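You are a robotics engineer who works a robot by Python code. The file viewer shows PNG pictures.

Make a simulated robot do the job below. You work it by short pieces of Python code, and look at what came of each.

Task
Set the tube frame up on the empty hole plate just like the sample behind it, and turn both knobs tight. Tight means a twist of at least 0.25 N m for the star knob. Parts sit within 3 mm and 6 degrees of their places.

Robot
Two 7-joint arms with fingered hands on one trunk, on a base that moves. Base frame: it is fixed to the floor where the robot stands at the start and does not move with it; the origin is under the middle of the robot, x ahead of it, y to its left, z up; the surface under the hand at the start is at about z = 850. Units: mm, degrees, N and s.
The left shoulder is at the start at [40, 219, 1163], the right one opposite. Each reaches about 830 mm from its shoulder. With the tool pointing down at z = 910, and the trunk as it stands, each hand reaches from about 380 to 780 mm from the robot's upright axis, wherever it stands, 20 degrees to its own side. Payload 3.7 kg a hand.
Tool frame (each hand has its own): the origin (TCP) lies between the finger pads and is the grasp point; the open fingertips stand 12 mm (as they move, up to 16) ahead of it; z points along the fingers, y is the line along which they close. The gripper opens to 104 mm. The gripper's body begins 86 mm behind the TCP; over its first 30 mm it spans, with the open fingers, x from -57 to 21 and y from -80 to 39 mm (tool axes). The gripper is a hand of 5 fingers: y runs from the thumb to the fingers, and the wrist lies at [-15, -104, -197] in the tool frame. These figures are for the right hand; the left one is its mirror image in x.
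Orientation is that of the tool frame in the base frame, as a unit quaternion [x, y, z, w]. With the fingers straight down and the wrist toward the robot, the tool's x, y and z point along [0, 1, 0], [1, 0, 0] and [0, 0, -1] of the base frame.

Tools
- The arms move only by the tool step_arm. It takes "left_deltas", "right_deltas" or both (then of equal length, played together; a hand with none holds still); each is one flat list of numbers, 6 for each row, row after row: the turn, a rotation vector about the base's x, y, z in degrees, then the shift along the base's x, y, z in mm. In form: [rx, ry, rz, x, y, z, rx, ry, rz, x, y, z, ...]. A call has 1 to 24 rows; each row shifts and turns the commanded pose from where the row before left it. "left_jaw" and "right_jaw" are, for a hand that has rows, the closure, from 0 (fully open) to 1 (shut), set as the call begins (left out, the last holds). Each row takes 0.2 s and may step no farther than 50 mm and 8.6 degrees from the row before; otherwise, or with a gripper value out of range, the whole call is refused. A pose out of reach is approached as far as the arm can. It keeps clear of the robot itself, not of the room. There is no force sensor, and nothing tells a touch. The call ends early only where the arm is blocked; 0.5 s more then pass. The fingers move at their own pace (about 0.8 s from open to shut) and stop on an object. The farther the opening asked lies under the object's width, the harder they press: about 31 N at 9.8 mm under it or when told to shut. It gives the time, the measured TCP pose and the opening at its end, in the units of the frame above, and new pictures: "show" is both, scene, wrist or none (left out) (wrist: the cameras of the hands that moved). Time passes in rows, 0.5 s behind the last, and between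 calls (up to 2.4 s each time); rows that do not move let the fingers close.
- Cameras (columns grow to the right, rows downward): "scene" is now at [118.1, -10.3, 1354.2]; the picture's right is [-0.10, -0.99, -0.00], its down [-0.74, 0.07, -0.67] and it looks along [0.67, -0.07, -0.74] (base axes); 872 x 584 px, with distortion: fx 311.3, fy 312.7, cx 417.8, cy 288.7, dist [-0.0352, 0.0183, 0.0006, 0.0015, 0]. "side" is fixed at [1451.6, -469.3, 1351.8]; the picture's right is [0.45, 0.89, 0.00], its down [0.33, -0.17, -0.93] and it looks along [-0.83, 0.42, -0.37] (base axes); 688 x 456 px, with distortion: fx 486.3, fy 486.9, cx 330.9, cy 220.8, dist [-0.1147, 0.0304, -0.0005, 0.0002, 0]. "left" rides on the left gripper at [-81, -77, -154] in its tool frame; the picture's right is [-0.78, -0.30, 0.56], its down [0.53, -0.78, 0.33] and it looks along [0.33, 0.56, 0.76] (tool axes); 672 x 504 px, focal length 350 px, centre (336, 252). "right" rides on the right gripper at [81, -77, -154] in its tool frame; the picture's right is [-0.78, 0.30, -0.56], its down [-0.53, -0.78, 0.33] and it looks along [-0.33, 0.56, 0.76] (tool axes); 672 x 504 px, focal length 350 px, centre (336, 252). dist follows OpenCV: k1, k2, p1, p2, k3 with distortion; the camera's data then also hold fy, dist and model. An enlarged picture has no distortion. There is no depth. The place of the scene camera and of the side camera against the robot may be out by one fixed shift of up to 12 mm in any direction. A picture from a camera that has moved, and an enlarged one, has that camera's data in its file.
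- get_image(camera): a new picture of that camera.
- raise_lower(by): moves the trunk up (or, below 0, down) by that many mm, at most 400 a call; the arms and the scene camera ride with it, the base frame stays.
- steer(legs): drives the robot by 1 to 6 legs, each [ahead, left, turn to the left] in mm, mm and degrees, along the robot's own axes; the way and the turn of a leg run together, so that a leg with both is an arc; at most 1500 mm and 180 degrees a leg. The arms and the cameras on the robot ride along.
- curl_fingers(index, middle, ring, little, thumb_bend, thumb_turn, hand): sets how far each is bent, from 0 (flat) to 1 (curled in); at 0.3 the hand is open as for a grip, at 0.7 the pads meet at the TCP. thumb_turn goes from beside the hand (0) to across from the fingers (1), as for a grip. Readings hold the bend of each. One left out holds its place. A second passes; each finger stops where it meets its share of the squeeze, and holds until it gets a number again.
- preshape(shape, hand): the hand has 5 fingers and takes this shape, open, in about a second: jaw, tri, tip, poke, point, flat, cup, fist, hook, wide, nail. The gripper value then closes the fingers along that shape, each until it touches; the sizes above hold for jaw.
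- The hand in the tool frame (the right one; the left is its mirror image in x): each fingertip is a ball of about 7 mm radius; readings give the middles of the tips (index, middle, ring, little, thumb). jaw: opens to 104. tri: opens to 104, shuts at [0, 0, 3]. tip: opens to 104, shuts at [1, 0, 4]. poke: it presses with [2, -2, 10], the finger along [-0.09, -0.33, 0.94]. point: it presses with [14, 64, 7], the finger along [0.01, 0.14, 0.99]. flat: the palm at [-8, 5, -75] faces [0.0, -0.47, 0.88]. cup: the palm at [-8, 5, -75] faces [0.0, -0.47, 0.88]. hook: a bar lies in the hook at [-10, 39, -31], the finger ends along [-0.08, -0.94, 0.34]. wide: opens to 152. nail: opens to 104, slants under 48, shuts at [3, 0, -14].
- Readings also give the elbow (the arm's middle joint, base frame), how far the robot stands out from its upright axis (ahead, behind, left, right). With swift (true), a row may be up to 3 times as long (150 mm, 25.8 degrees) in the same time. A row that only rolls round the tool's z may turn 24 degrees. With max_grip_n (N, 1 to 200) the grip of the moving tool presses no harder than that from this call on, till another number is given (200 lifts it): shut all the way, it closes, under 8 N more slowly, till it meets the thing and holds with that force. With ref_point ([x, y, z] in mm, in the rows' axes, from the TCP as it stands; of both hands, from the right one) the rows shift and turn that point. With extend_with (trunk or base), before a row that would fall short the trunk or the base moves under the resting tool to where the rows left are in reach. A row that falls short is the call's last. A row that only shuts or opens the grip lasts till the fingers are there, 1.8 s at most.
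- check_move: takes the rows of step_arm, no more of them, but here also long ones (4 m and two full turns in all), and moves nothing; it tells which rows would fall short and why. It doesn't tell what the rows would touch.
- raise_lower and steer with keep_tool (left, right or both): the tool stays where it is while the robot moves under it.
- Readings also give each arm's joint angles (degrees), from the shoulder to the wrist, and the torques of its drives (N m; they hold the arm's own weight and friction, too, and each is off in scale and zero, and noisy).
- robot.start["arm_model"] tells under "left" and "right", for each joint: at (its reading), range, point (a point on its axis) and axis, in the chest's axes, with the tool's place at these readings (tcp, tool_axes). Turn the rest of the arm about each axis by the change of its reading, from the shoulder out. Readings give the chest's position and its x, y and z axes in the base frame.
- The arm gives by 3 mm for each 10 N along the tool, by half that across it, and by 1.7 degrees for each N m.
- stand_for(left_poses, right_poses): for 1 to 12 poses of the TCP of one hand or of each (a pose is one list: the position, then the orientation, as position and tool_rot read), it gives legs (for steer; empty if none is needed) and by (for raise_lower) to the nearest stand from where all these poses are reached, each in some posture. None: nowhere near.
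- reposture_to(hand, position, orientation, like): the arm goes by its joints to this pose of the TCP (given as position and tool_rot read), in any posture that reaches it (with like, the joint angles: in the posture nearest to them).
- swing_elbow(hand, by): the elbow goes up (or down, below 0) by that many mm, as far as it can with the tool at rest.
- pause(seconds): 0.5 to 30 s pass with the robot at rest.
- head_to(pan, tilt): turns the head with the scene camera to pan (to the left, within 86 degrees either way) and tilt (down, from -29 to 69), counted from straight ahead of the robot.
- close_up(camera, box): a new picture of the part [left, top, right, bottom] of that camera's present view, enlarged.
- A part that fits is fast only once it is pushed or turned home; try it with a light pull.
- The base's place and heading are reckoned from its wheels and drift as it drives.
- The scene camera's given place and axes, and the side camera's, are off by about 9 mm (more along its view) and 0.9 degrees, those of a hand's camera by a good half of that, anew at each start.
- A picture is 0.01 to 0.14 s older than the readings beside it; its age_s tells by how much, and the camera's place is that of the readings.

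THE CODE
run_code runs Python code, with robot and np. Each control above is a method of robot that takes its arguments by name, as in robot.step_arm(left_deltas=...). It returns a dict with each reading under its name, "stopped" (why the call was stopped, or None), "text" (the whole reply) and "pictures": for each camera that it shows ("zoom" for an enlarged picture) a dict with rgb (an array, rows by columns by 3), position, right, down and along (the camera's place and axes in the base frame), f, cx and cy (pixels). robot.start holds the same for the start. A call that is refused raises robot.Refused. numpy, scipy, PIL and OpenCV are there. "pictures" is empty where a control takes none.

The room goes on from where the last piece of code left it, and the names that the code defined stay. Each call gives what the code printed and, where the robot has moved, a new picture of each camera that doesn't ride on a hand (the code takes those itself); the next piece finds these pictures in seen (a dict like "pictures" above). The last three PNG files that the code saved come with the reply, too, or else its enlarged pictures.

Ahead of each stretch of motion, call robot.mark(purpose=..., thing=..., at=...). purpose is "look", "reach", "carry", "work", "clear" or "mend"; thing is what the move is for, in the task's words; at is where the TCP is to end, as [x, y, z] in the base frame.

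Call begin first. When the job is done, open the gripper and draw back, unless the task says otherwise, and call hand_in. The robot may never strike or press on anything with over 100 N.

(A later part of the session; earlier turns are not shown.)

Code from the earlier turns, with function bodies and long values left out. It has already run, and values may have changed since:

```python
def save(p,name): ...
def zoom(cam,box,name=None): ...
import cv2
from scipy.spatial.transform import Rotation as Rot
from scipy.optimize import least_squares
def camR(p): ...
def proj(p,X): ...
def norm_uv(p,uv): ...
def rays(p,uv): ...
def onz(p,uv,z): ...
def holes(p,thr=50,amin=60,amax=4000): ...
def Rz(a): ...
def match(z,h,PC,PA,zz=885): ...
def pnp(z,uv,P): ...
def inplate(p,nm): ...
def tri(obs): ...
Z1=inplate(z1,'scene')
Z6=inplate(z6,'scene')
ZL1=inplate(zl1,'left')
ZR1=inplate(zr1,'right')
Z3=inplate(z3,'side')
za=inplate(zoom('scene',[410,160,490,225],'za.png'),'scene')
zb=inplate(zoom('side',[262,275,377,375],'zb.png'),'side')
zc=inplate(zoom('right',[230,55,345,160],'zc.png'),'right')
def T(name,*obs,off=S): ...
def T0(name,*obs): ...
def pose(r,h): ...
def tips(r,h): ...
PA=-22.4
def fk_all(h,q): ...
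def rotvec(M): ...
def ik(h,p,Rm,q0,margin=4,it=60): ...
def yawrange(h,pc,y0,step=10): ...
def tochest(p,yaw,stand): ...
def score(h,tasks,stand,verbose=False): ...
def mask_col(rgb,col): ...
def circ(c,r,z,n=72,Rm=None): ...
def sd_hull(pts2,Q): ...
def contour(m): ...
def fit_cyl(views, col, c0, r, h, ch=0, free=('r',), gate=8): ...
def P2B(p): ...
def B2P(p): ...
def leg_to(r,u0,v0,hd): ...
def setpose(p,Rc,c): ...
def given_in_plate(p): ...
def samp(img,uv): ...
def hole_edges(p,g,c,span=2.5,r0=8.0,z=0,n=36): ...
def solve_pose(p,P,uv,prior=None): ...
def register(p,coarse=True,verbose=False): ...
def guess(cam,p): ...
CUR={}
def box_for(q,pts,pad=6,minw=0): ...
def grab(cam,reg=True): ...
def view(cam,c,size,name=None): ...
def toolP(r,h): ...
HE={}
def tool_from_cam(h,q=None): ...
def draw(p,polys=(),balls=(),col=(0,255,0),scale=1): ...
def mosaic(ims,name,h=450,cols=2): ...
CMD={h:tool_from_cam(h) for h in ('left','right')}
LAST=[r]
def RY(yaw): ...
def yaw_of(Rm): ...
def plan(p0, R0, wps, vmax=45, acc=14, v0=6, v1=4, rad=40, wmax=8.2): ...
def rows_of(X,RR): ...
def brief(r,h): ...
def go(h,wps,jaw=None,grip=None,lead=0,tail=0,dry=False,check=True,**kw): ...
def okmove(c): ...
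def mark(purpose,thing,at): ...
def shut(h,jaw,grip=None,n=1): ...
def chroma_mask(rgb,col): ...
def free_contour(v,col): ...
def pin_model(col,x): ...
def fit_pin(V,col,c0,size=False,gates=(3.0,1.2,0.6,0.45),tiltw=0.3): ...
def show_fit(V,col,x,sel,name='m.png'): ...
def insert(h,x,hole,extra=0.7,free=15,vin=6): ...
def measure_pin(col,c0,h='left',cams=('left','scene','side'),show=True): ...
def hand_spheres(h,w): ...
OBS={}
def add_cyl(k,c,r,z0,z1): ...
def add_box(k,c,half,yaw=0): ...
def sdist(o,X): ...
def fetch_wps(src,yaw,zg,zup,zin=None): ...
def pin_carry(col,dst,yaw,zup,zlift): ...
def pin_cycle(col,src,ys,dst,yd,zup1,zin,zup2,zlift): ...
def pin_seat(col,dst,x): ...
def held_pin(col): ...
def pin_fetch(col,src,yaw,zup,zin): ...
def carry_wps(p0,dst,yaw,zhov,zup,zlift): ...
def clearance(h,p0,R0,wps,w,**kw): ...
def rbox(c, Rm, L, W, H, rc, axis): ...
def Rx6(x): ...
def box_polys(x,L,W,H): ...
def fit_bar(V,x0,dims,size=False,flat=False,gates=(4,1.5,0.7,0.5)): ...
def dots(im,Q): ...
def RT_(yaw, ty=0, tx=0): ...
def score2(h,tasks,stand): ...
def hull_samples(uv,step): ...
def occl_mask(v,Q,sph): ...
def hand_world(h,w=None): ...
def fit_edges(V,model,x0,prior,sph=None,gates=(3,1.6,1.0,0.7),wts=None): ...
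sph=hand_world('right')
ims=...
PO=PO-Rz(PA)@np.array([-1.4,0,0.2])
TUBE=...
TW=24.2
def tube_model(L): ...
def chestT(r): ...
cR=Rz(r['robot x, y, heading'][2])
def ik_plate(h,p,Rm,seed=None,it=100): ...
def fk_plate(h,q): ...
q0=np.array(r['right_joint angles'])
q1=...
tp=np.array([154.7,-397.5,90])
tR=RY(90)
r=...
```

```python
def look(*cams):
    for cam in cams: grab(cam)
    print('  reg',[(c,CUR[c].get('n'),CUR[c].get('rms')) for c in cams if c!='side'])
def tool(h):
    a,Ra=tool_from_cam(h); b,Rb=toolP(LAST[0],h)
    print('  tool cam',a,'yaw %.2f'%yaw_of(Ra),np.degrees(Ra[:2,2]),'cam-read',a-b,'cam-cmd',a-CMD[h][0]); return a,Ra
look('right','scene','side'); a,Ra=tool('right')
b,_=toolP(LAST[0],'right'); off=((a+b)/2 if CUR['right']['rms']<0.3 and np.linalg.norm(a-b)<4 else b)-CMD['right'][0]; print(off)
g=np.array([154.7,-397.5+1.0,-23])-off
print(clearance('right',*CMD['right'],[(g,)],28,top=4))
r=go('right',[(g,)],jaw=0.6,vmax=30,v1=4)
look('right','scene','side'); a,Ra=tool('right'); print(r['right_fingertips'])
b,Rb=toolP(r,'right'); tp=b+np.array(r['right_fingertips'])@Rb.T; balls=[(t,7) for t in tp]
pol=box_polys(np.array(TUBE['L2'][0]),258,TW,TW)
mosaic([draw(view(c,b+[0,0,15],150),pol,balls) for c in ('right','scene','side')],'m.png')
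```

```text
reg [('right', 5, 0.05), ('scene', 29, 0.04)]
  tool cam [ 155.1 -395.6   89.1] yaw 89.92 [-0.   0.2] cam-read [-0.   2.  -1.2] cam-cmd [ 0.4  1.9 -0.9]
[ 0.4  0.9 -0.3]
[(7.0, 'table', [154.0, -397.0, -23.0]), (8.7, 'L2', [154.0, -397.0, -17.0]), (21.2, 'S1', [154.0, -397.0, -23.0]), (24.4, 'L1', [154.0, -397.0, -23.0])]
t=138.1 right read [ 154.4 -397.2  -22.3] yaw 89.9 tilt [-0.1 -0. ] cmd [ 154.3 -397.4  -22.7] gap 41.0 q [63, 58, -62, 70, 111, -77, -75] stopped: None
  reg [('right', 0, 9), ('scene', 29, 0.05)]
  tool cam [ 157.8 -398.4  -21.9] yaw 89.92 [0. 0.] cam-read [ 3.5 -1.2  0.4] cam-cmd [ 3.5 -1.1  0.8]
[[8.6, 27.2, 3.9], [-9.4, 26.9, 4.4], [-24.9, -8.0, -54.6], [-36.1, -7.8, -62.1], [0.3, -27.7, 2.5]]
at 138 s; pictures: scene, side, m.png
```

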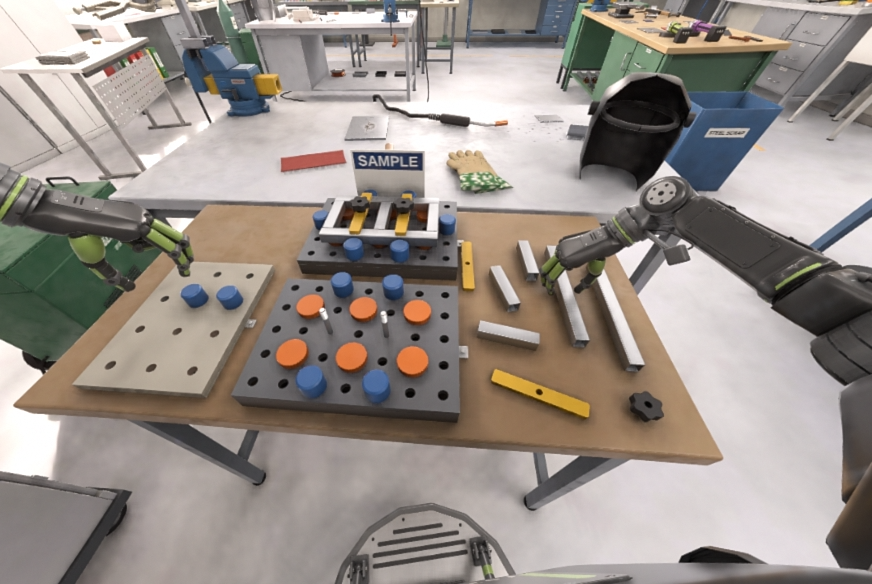

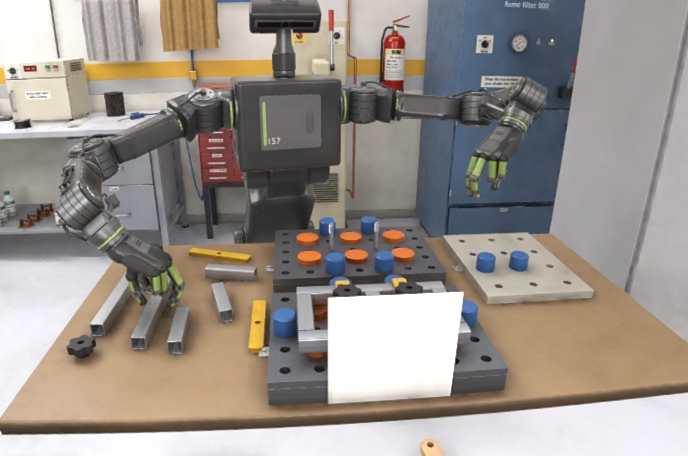

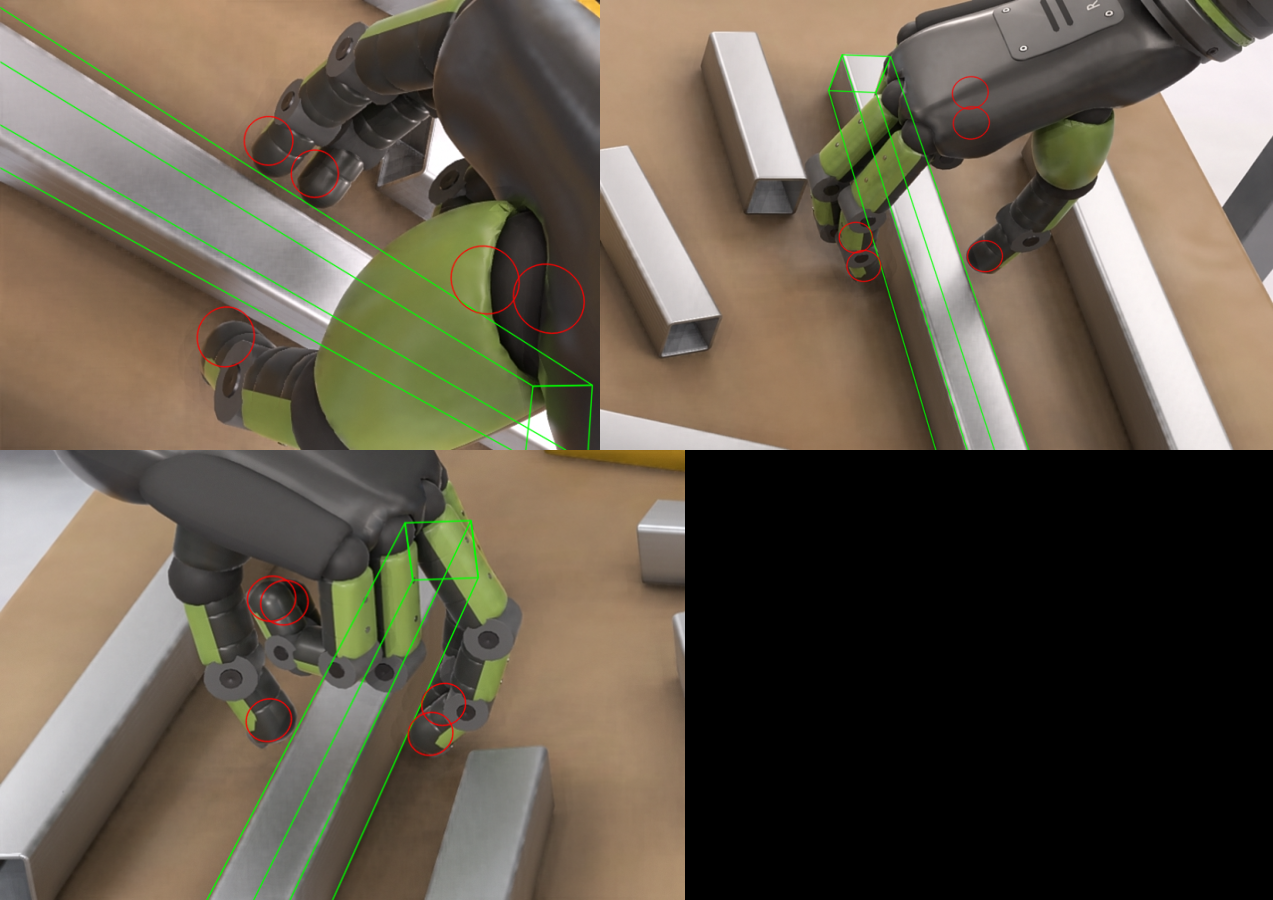

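```python
def hand_spheres(h,w):
    S_=[]
    def chain(pts):
        for a,b in zip(pts[:-1],pts[1:]):
            for f in np.linspace(0,1,4): S_.append(np.array(a)*(1-f)+np.array(b)*f)
    pi_=44.4+(w-41)*0.4; pm=48+(w-27)*0.4
    chain([(-9,w,4,7.8),(-10,0.6*w+0.4*pi_+3.5,-13,9),(-10.5,pi_,-35.5,9.5),(-11,30,-78,10)])
    chain([(9,w,4,7.8),(9.5,0.6*w+0.4*pm+5.5,-9,9),(10,pm,-35,9.5),(11,30,-78,10)])
    chain([(0,-w-0.5,3,8),(0,-0.7*w-19.5,-17,9.5),(0,-0.3*w-39,-52,11),(0,-46,-80,17)])
    chain([(30,25,-78,9),(31,24.5,-33,9),(28,0,-38,8)]); chain([(47,22,-78,9),(47,15,-43,9),(40,-5,-46,8)])
    chain([(-5,10,-95,22),(40,10,-95,22)]); chain([(15,0,-100,35),(15,-104,-197,45)]); S_.append((-81,-77,-160,28))
    S_=np.array(S_,float)
    if h=='right': S_[:,0]*=-1
    return S_
_guess=guess
def guess(cam,p):
    if cam in ('left','right'):
        b,Rb=toolP(LAST[0],cam); return setpose(p,Rb@HE[cam][0],b+Rb@HE[cam][1])
    return _guess(cam,p)
def held_box(L,W,H,c,Rm=np.eye(3)):
    rr=min(H/2,5); P=[(x,y,z) for x in np.linspace(-L/2+rr,L/2-rr,int(L/10)) for y in (-W/2+rr,W/2-rr) for z in (-H/2+rr,H/2-rr)]
    return np.c_[np.array(P)@Rm.T+c,np.full(len(P),rr)]
r=shut('right',1.0,grip=25); assert 12<r['right_finger_gap']<26
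OBS.pop('L2'); c=CMD['right'][0]
wp=[([c[0],c[1],70],None,30),([85,-200,100],RY(25)),([59,0,96],RY(0)),([59,0,41],None,22)]
print(clearance('right',*CMD['right'],wp,17,held=held_box(258,TW,TW,[0,0,6.5]),rad=45,top=5,skip=['table']))
mark('carry','long tube',(67,0,30.5))
r=go('right',wp,rad=45,v0=4,acc=11,vmax=42,wmax=7.5)
look('right','scene','side','left'); a,Ra=tool('right'); print(r['right_fingertips'])
def measure_tube(x0,L_,cams=('right','scene','side','left'),gates=(6,3,1.6,1.0,0.7),name='m.png',hand='right'):
    V=[view(c,x0[:3],L_*1.15+40) for c in cams if CUR[c].get('rms',0)<1]
    sph=np.vstack([hand_world('right'),hand_world('left')])
    x,n,e,sel=fit_edges(V,tube_model(L_),np.array(x0,float),[0.02,0.02,0.02,0.02,0.15,0.02],sph=sph,gates=gates); print('  tube',x.round(2).tolist(),n,e)
    mosaic([dots(draw(v,box_polys(x,L_,TW,TW)[:2]),Q) for v,Q in zip(V,sel)],name); return x
x=measure_tube([a[0]-1,a[1],a[2]-6.7,yaw_of(Ra)+90,0,0],258)
```

```text
t=139.8 right read [ 154.2 -397.3  -22.1] yaw 89.9 tilt [0. 0.] cmd [ 154.3 -397.4  -22.7] gap 20.6 q [63, 58, -62, 70, 111, -77, -75] stopped: None
  tips [[7.6, 15.7, 4.0], [-9.8, 15.9, 3.6], [-25.5, -7.1, -59.7], [-36.0, -8.5, -65.9], [0.6, -17.8, 1.5]]
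[(9.5, ('p', 100, -50), [59.0, 0.0, 41.0]), (9.5, ('p', 100, 50), [59.0, 0.0, 41.0]), (10.8, ('p', 50, 100), [59.0, 0.0, 41.0]), (10.8, ('p', 50, 0), [59.0, 0.0, 41.0]), (10.8, ('p', 50, -100), [59.0, 0.0, 41.0])]
t=145.0 right read [60.5  2.6 42. ] yaw -0.0 tilt [-0.1 -0.3] cmd [59.  0. 41.] gap 19.4 q [82, 6, -88, 94, 46, -98, 97] stopped: None
  reg [('right', 7, 0.11), ('scene', 18, 0.04), ('left', 11, 0.05)]
  tool cam [61.3  1.1 40.7] yaw -0.07 [ 0.1 -0.4] cam-read [ 0.8 -1.4 -1.3] cam-cmd [ 2.3  1.1 -0.3]
[[7.6, 15.7, 4.0], [-9.8, 15.9, 3.6], [-25.2, -3.8, -65.3], [-37.1, -6.1, -71.1], [0.6, -17.8, 1.5]]
  tube [58.88, 0.44, 33.18, 89.78, 4.65, 0.53] [105, 197, 150, 89] 0.19
at 145 s; pictures: scene, side, m.png
```

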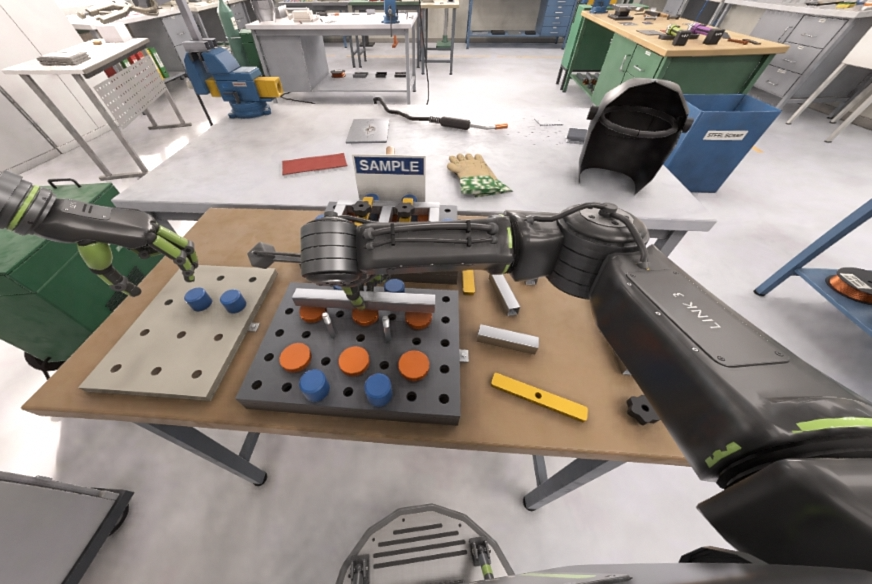

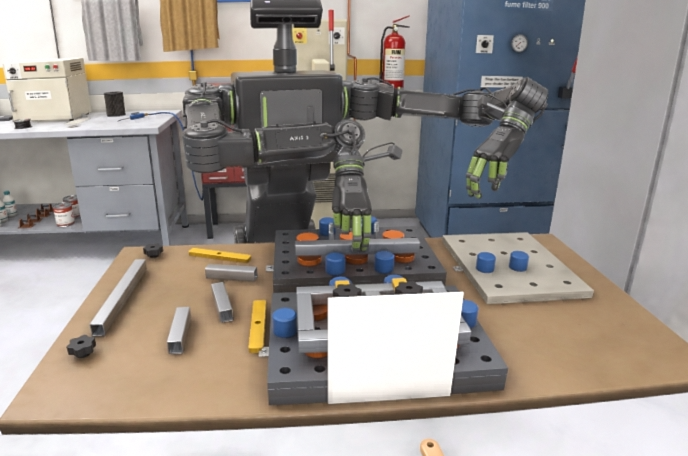

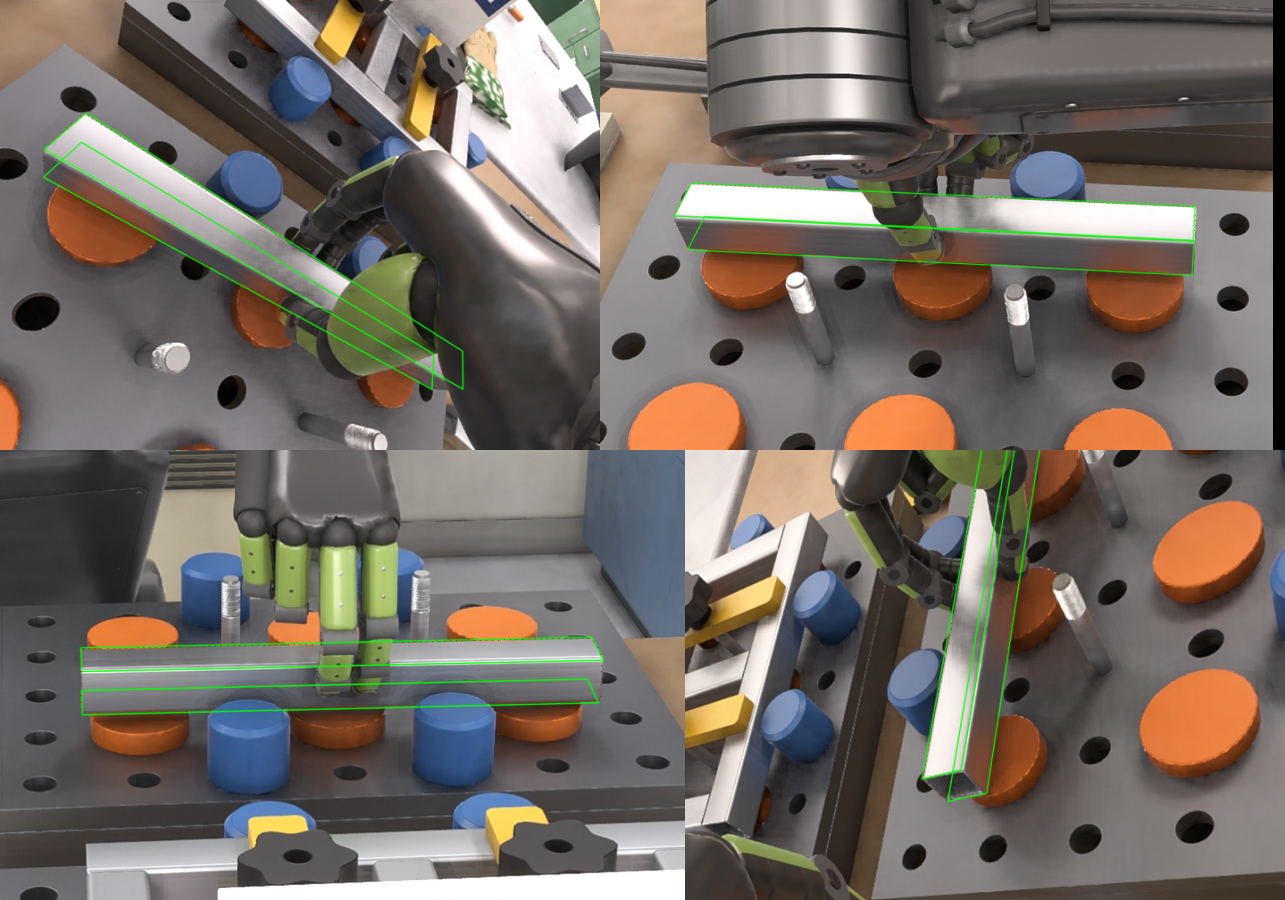

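```python
x2=x.copy(); x2[4]=0
ims=[]
for cm,e_ in (('left',129),('scene',-129),('side',-129),('right',129)):
    v=view(cm,[x[0],e_,x[2]],60); im=draw(v,box_polys(x,258,TW,TW)); ims.append(im)
mosaic(ims,'m.png')
```

```text
at 145 s; pictures: m.png
```

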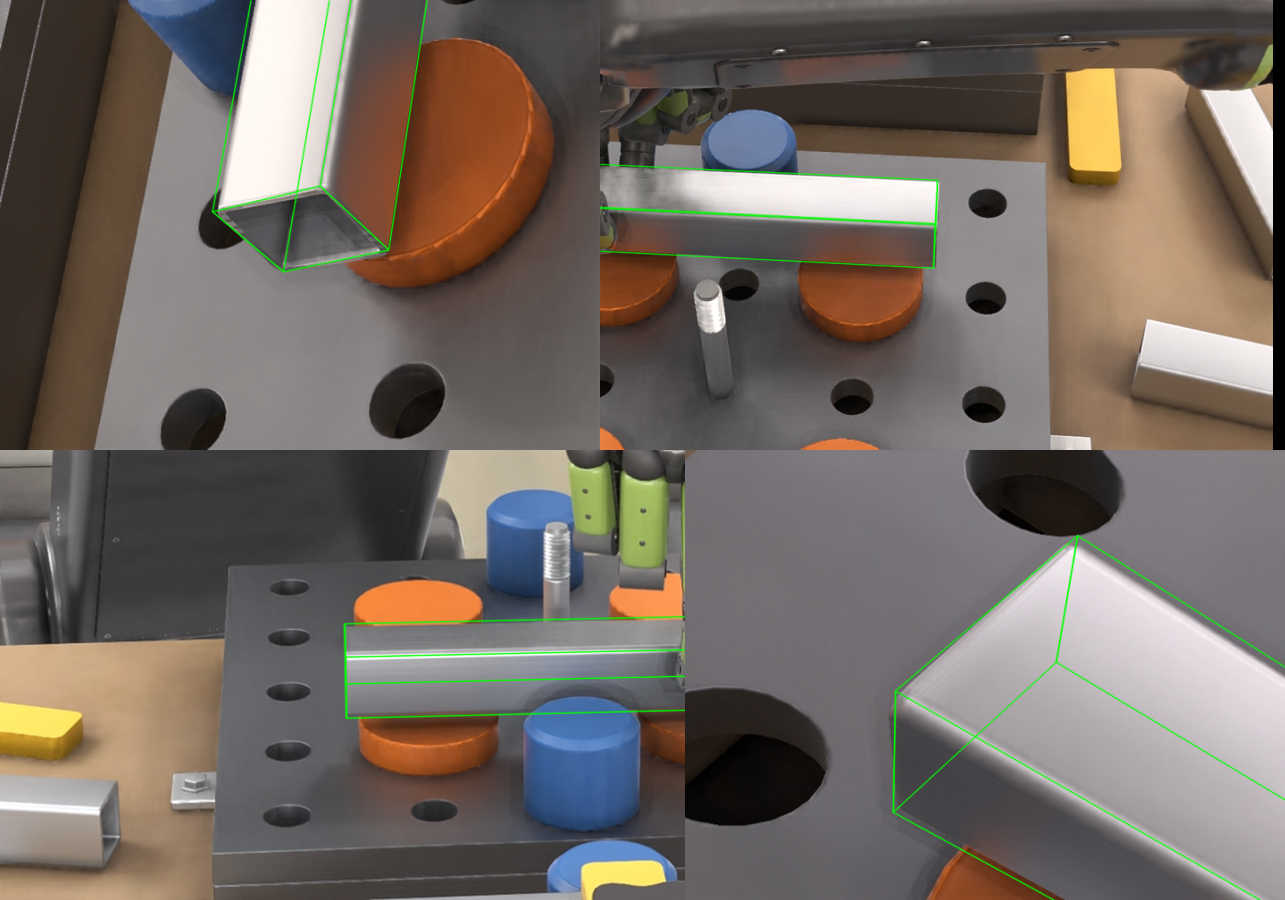

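```python
def target_for(h,x,goal,yaw,a=None):
    Rc=Rz(yaw)@Rx6(x).T; a=tool_from_cam(h)[0] if a is None else a; c,Rm=CMD[h]
    return c+(np.array(goal)+Rc@(a-x[:3])-a),Rc@Rm
tp,tR=target_for('right',x,(67.2,0,23.5),90); print(tp)
r=go('right',[(tp+[0,0,4],tR,6),(tp,None,3)],rad=2,v0=4,v1=2)
look('right','scene','side','left'); a,Ra=tool('right')
x=measure_tube([67.2,0,24,90,0,0],258,gates=(2.5,1.5,1,0.7))
```

```text
[66.7 -0.5 31.5]
t=146.5 right read [66.3  0.5 32.7] yaw -0.0 tilt [4.4 0.4] cmd [66.7 -0.5 31.5] gap 19.4 q [82, 6, -90, 96, 41, -97, 99] stopped: None
  reg [('right', 8, 0.09), ('scene', 18, 0.04), ('left', 11, 0.04)]
  tool cam [68.5  0.1 32.6] yaw -0.05 [4.4 0.2] cam-read [ 2.2 -0.5 -0.1] cam-cmd [1.8 0.6 1.1]
  tube [66.41, -0.8, 25.18, 89.84, 1.09, -0.01] [107, 178, 153, 90] 0.18
at 147 s; pictures: scene, side, m.png
```

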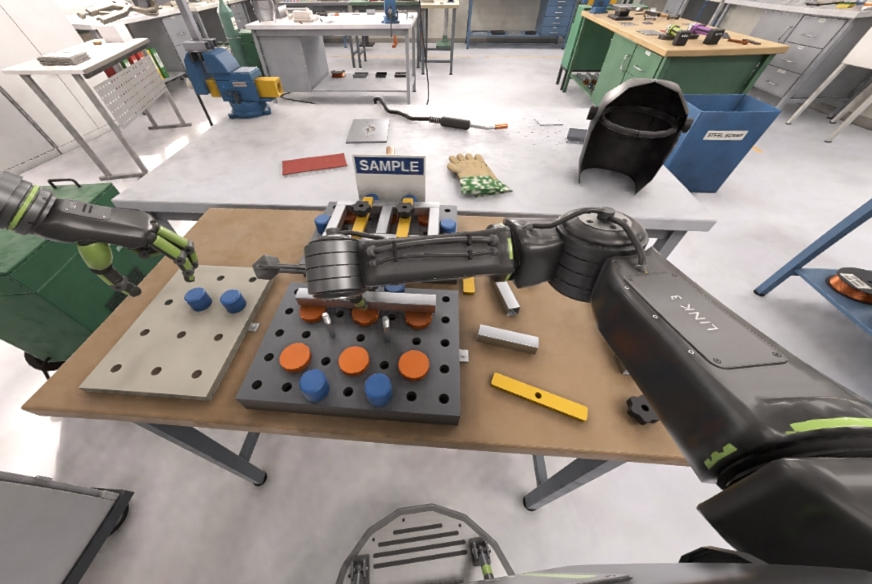

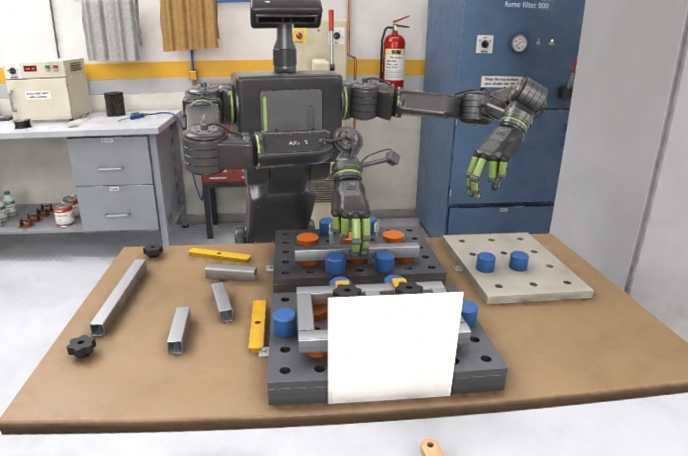

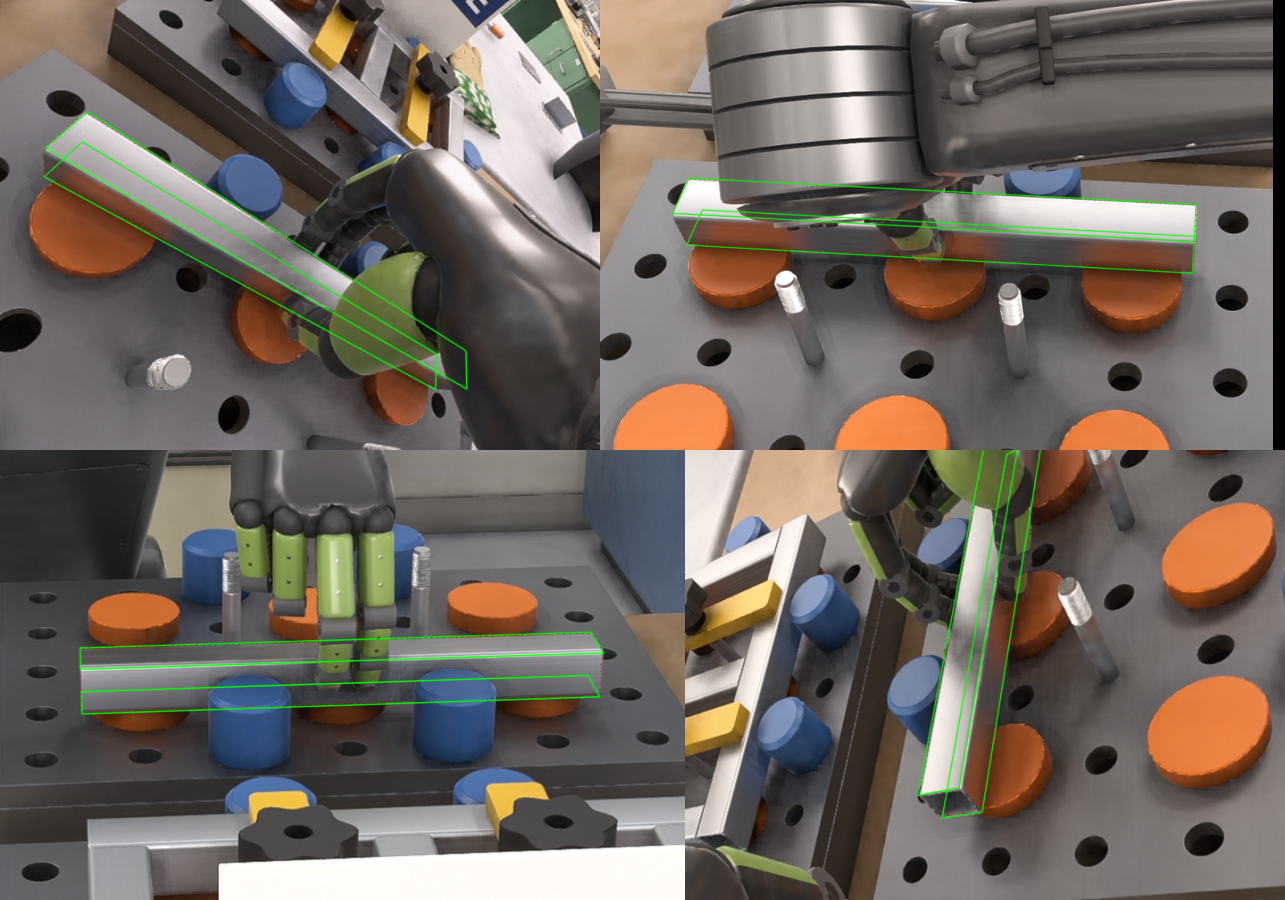

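```python
def fit_top(V,x0,L_,W_=TW):
    # only the sample: silhouettes are partly hidden, robust fit
    return fit_edges(V,tube_model(L_),np.array(x0,float),[0.02,0.02,0.02,0.02,3,3],gates=(1.5,1.0,0.7))
for nm,x0,L_ in (('near',[305-66.6,0,24.5,90,0,0],258),('far',[305+66.6,0,24.5,90,0,0],258),('right',[305,-117,24.5,0,0,0],108),('left',[305,117,24.5,0,0,0],108),('mid',[305,0,24.5,0,0,0],108)):
    V=[Z1,za,Z6,ZL1,ZR1,zc,zb,Z3]
    xs,n,e,sel=fit_top(V,x0,L_); print(nm,(xs-[305,0,0,0,0,0]).round(2).tolist(),n,e)
pol=[]
for x0,L_ in (([305-66.6,0,24.6,90,0,0],258),([305+66.6,0,24.6,90,0,0],258),([305,-117,24.6,0,0,0],108),([305,0,24.6,0,0,0],108)): pol+=box_polys(np.array(x0,float),L_,TW,TW)[:1]
mosaic([draw(v,pol) for v in (za,zb,zc)]+[view('side',[70,-100,15],80)['rgb']],'m.png')
```

```text
near [-67.77, -0.02, 25.35, 90.1, -4.28, -0.03] [149, 151, 170, 134, 102, 112, 78, 60] 0.21
far [65.89, -0.27, 25.35, 90.22, -4.88, -0.13] [102, 125, 99, 68, 72, 72, 35, 35] 0.19
right [1.95, -116.51, 22.52, -0.47, -2.79, -2.16] [46, 78, 0, 23, 47, 83, 51, 30] 0.23
left [0.47, 116.85, 24.93, -0.47, -1.81, -0.01] [41, 0, 76, 36, 14, 0, 0, 10] 0.23
mid [0.81, -0.21, 24.84, 0.04, -2.43, -0.04] [45, 77, 86, 46, 42, 28, 10, 3] 0.22
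at 147 s; pictures: m.png
```

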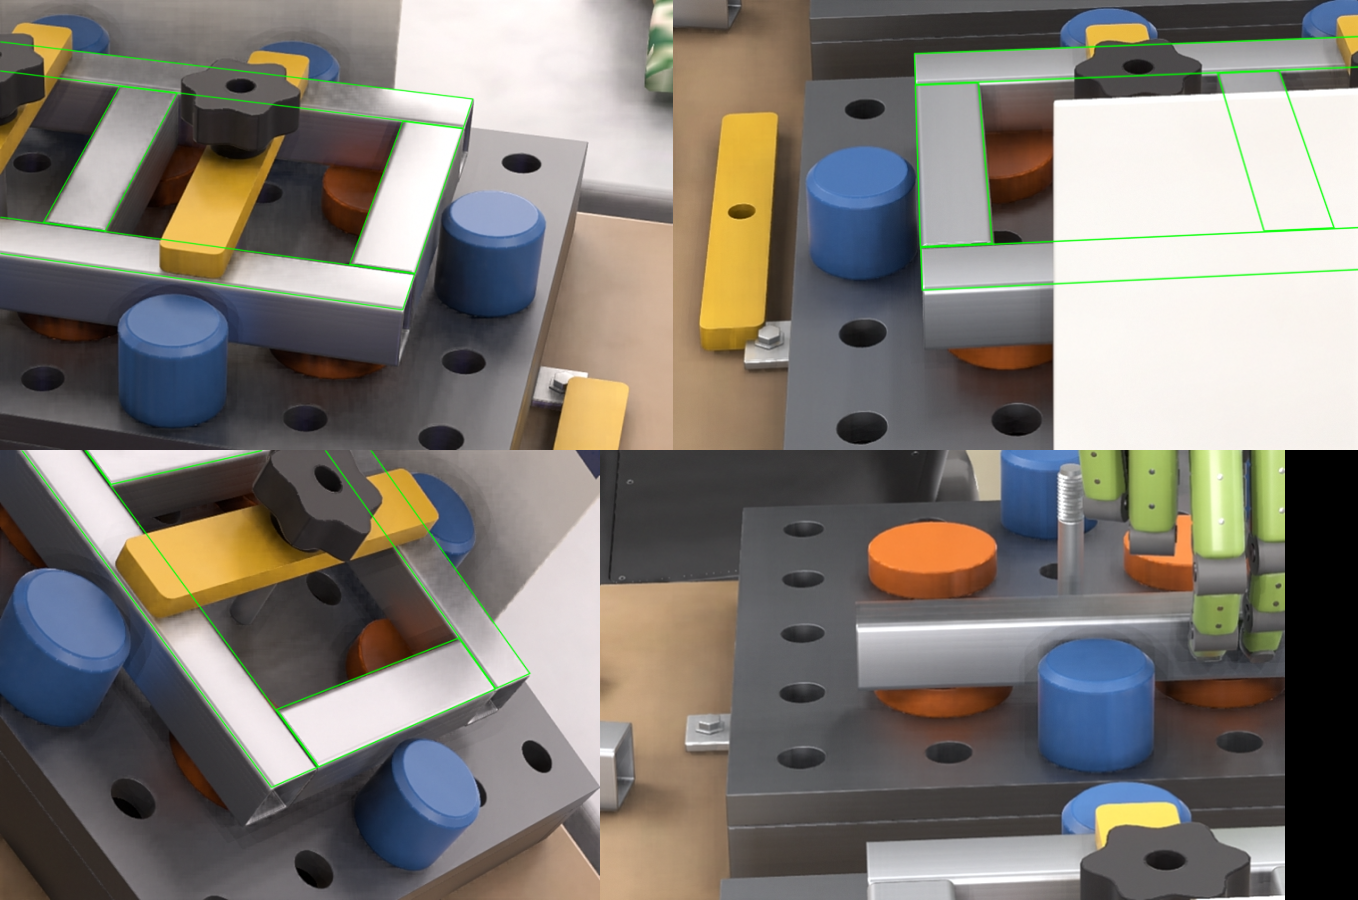

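```python
c,Rm=CMD['right']
r=go('right',[(c+[1.3,0.7,-1.0],Rm,2)],v0=2,v1=1.5)
look('right','scene','side'); a,Ra=tool('right')
x=measure_tube([67.2,0,24.6,90,0,0],258,gates=(2.5,1.5,1,0.7))
assert abs(x[0]-67.3)<1.3 and abs(x[1])<1.5 and x[2]<25.6
add_box('far tube',(x[0],x[1],24.6),(129,12.1,12.1),90)
def tube_grasp(k,dx=0,ty=0,zg=-23):
    x0=TUBE[k][0]; yaw=x0[3]+90 if x0[3]<45 else x0[3]-90
    Rm=RT_(yaw,ty); ax=Rz(x0[3])[:,0]
    return np.array([x0[0],x0[1],zg])+dx*ax+1.0*Rm[:,1],Rm
g,gR=tube_grasp('L1'); g=g-[0.3,0.3,0.3]; c=CMD['right'][0]
wp=[([c[0]-3,c[1],92],None,30),([85,-210,85],RY(42)),([g[0],g[1],35],gR),(g,None,20)]
print(clearance('right',*CMD['right'],wp,27,rad=35,top=5,skip=['table']))
mark('reach','long tube',g)
r=go('right',wp,jaw=0.62,lead=2,rad=35,v0=4)
look('scene','side','left')
x=measure_tube([67.2,0,24.6,90,0,0],258,cams=('scene','side','left'),gates=(4,2.5,1.5,1,0.7))
b,Rb=toolP(r,'right'); tp=b+np.array(r['right_fingertips'])@Rb.T; balls=[(t,7) for t in tp]
pol=box_polys(np.array(TUBE['L1'][0]),258,TW,TW)
mosaic([draw(view(c,b+[0,0,15],150),pol,balls) for c in ('scene','side')],'m2.png')
```

```text
t=147.0 right read [66.4  0.6 32.4] yaw -0.0 tilt [4.4 0.4] cmd [68.   0.2 30.5] gap 19.7 q [82, 6, -90, 96, 41, -97, 99] stopped: None
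  reg [('right', 8, 0.1), ('scene', 17, 0.03)]
  tool cam [68.4  0.1 32.4] yaw -0.09 [4.5 0.2] cam-read [ 2.  -0.5 -0. ] cam-cmd [ 0.4 -0.1  1.9]
  tube [66.38, -0.78, 25.2, 89.85, 1.56, 0.02] [107, 178, 152, 87] 0.14
[(5.4, 'far tube', [68.0, 0.0, 30.0]), (5.7, ('p', 50, 0), [68.0, 0.0, 30.0]), (6.7, 'L1', [111.0, -479.0, -17.0]), (12.9, ('p', 100, 50), [68.0, 0.0, 30.0]), (13.6, ('p', 100, -50), [68.0, 0.0, 30.0])]
t=152.8 right read [ 112.1 -478.6  -22.9] yaw 88.4 tilt [0.1 0. ] cmd [ 111.3 -478.7  -23.3] gap 38.5 q [67, 72, -78, 74, 124, -72, -85] stopped: None
  reg [('scene', 23, 0.04), ('left', 13, 0.07)]
  tube [66.32, -0.87, 24.59, 90.15, 5.02, 0.0] [203, 153, 107] 0.2
at 153 s; pictures: scene, side, m.png, m2.png
```

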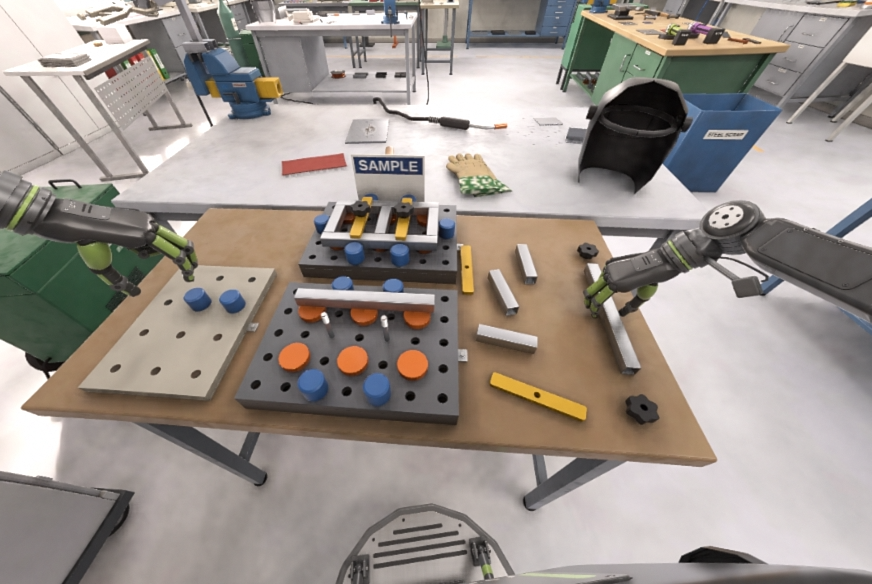

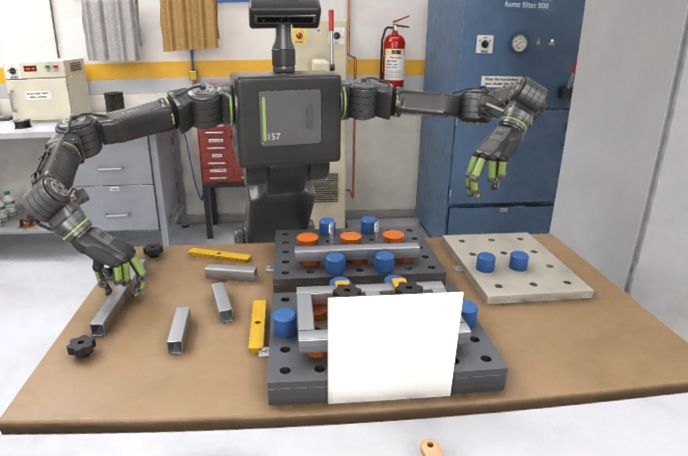

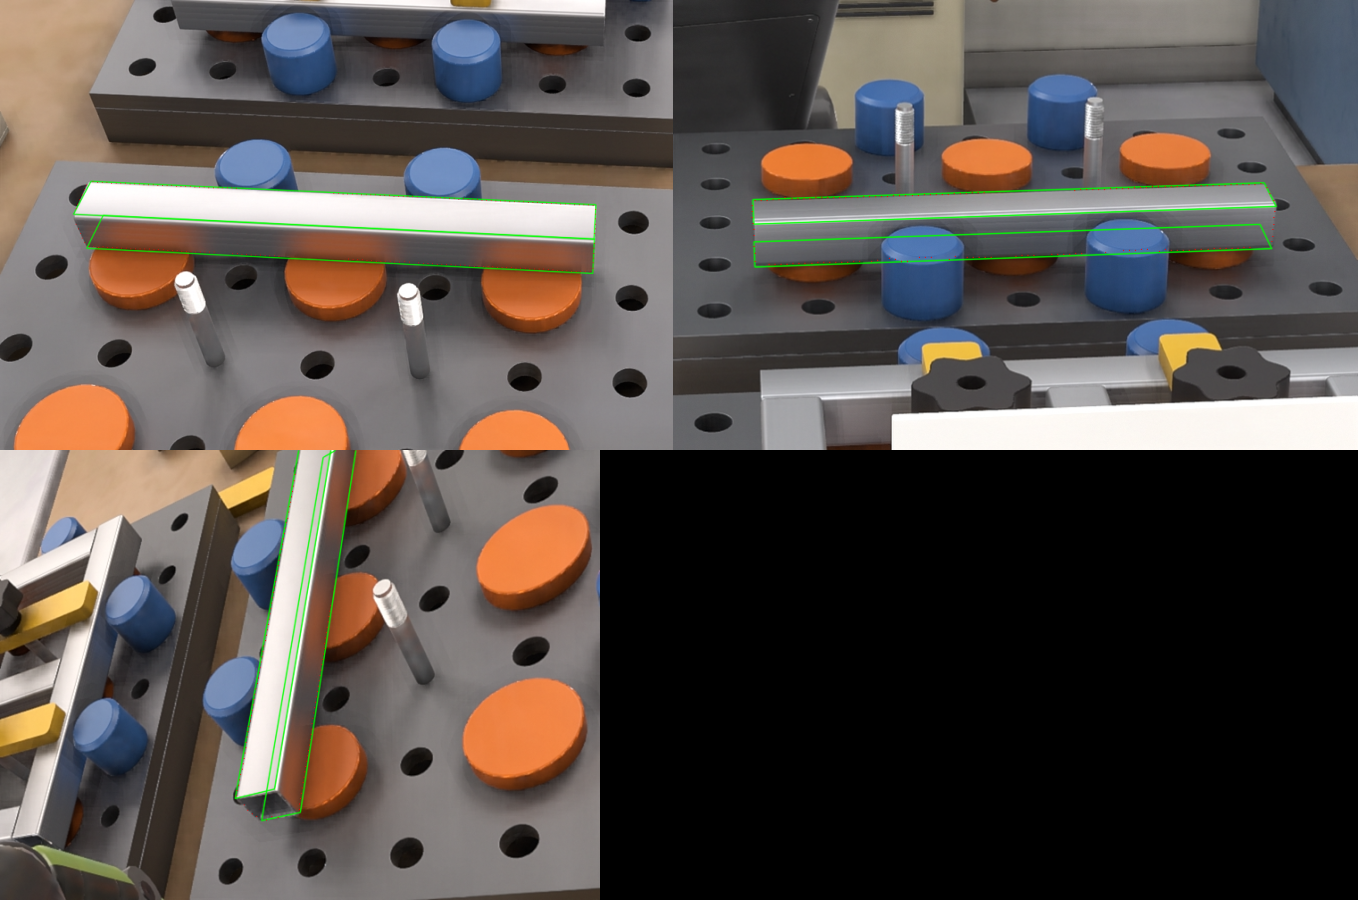

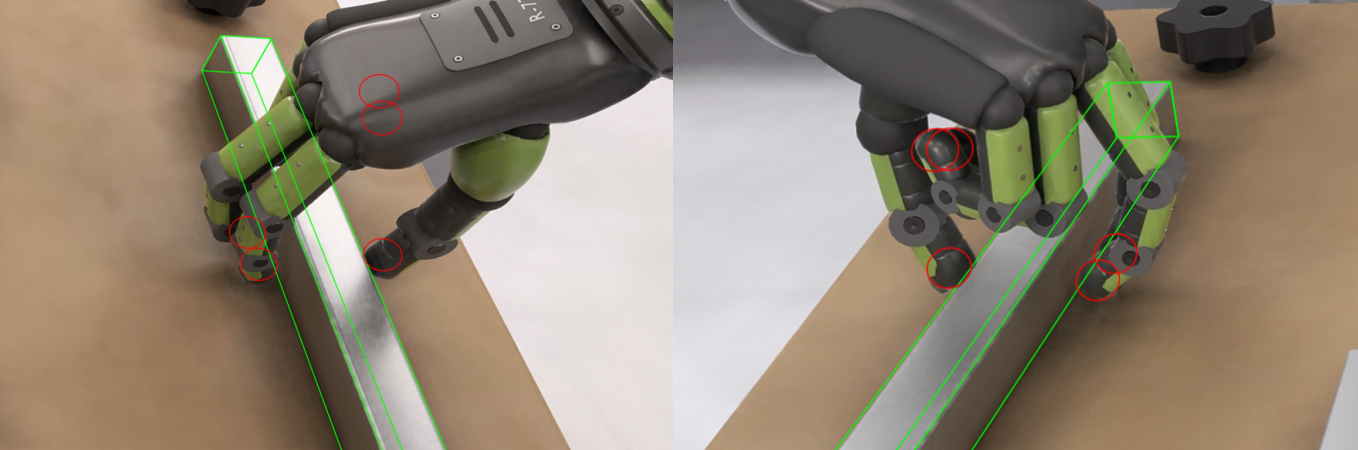

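```python
V=[view(c,[66.3,0,24.6],340) for c in ('scene','side','left')]
m=lambda y: rbox(y[:3],Rx6(y),258,y[6],y[6],y[7],'x')
xs,n,e,sel=fit_edges(V,m,np.array([66.3,-0.9,24.6,90,0,0,24.5,2.5]),[0,0,0,0,30,30,0.01,0.01],gates=(1.5,1,0.7)); print(xs.round(2).tolist(),n,e)
ims=[]
for cm,e_ in (('left',129),('scene',129),('side',-129),('scene',-129)):
    v=view(cm,[66.3,e_,24.6],60); ims.append(draw(v,box_polys(xs,258,xs[6],xs[6])))
mosaic(ims,'m.png')
v=view('side',[190,-336,-29],50,'side.png'); v=view('scene',[101,-287,-29],50,'sc.png')
```

```text
[66.31, -1.13, 24.53, 90.12, -0.0, 0.0, 26.32, 4.91] [233, 162, 130] 0.13
at 153 s; pictures: m.png, side.png, sc.png
```

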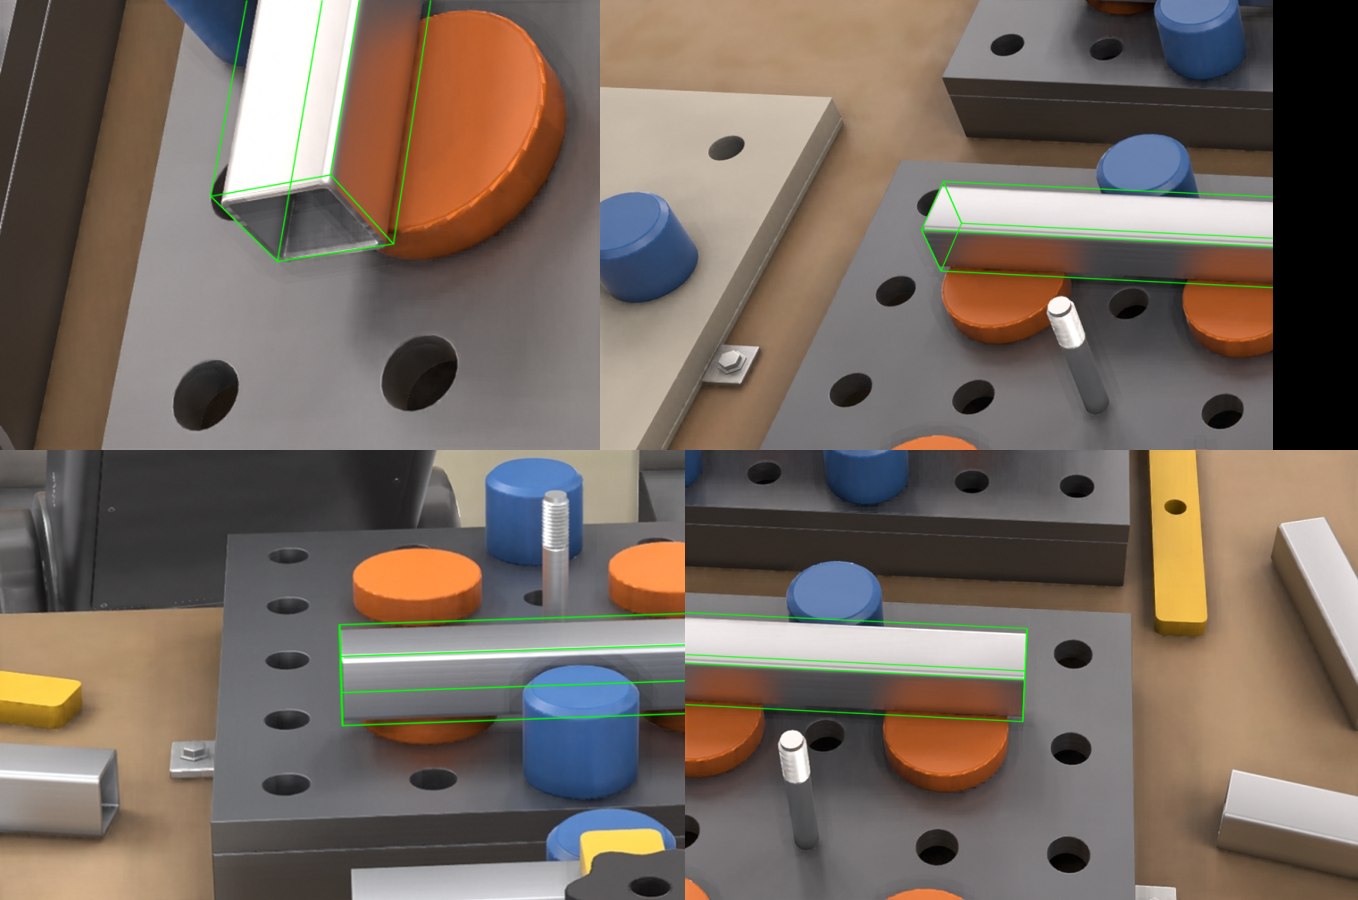

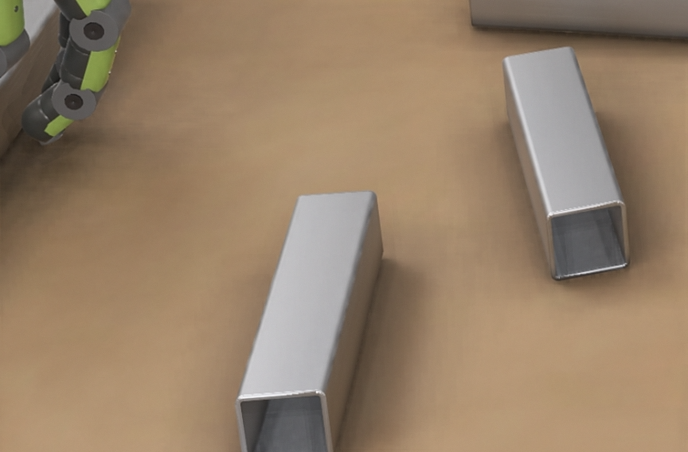

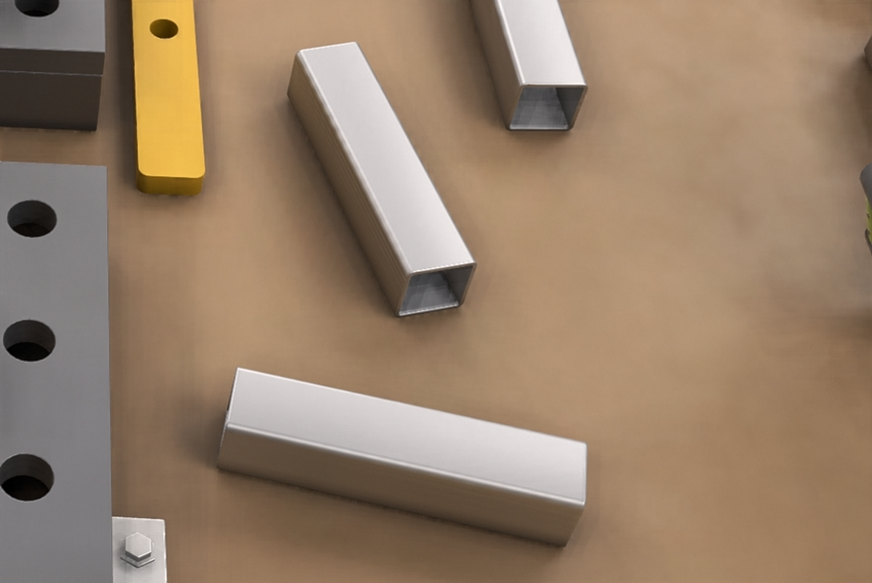

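```python
v=view('side',[297,-333,-29],50); w=view('scene',[191,-339,-29],50)
def profile_len(v,a,b):
    a=np.array(a,float);b=np.array(b,float); t=np.linspace(0,1,161); uv=proj(v,a+np.outer(t,b-a)); f=np.asarray(v['rgb']).astype(float)
    return t*np.linalg.norm(b-a),np.stack([samp(f[...,c],uv) for c in range(3)],1)
import matplotlib
```

```text
Traceback (most recent call last):
  File "code49", line 6, in <module>
    import matplotlib
ModuleNotFoundError: No module named 'matplotlib'
at 153 s; pictures: 435_zoom.png, 436_zoom.png
```

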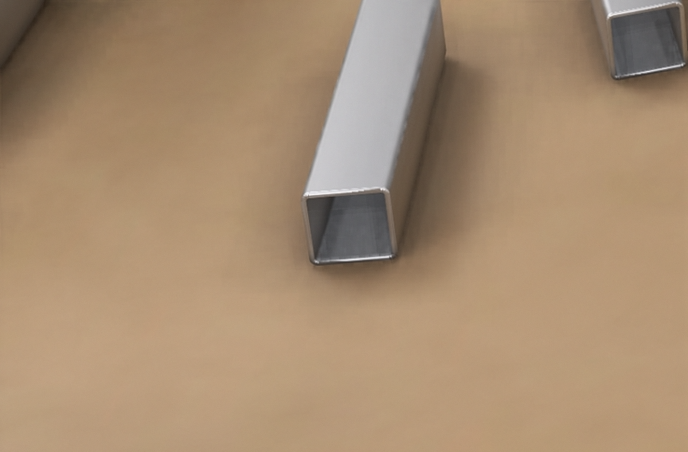

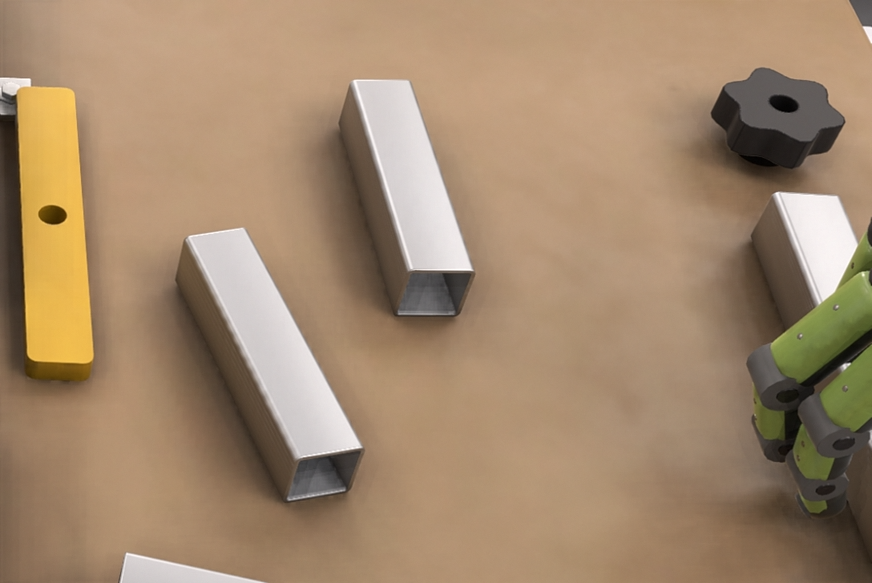

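```python
def rectify(v,c,ex,ey,half=20,ppm=12):
    t=np.arange(-half*ppm,half*ppm+1)/ppm; A_,B_=np.meshgrid(t,-t); X=np.array(c)+A_[...,None]*np.array(ex)+B_[...,None]*np.array(ey)
    uv=proj(v,X.reshape(-1,3)).reshape(*A_.shape,2).astype(np.float32); im=cv2.remap(np.asarray(v['rgb']).astype(np.uint8),uv[...,0],uv[...,1],cv2.INTER_CUBIC)
    return im
def square(im,s,half=20,ppm=12):
    im=im.copy(); a=int(round((half-s/2)*ppm)); b=int(round((half+s/2)*ppm)); cv2.rectangle(im,(a,a),(b,b),(0,255,0),1); return im
ax=Rz(3.1)[:,0]; ay=Rz(3.1)[:,1]; c0=np.array(TUBE['S1'][0][:3])
ims=[square(rectify(v,c0+54*ax,ay,[0,0,1]),25),square(rectify(w,c0-54*ax,ay,[0,0,1]),25)]
vl=view('left',[66.3,128,24.6],60); ims.append(square(rectify(vl,[66.2,128,24.5],[1,0,0],[0,0,1]),25))
mosaic(ims,'m.png',h=481,cols=3)
```

```text
at 153 s; pictures: m.png
```

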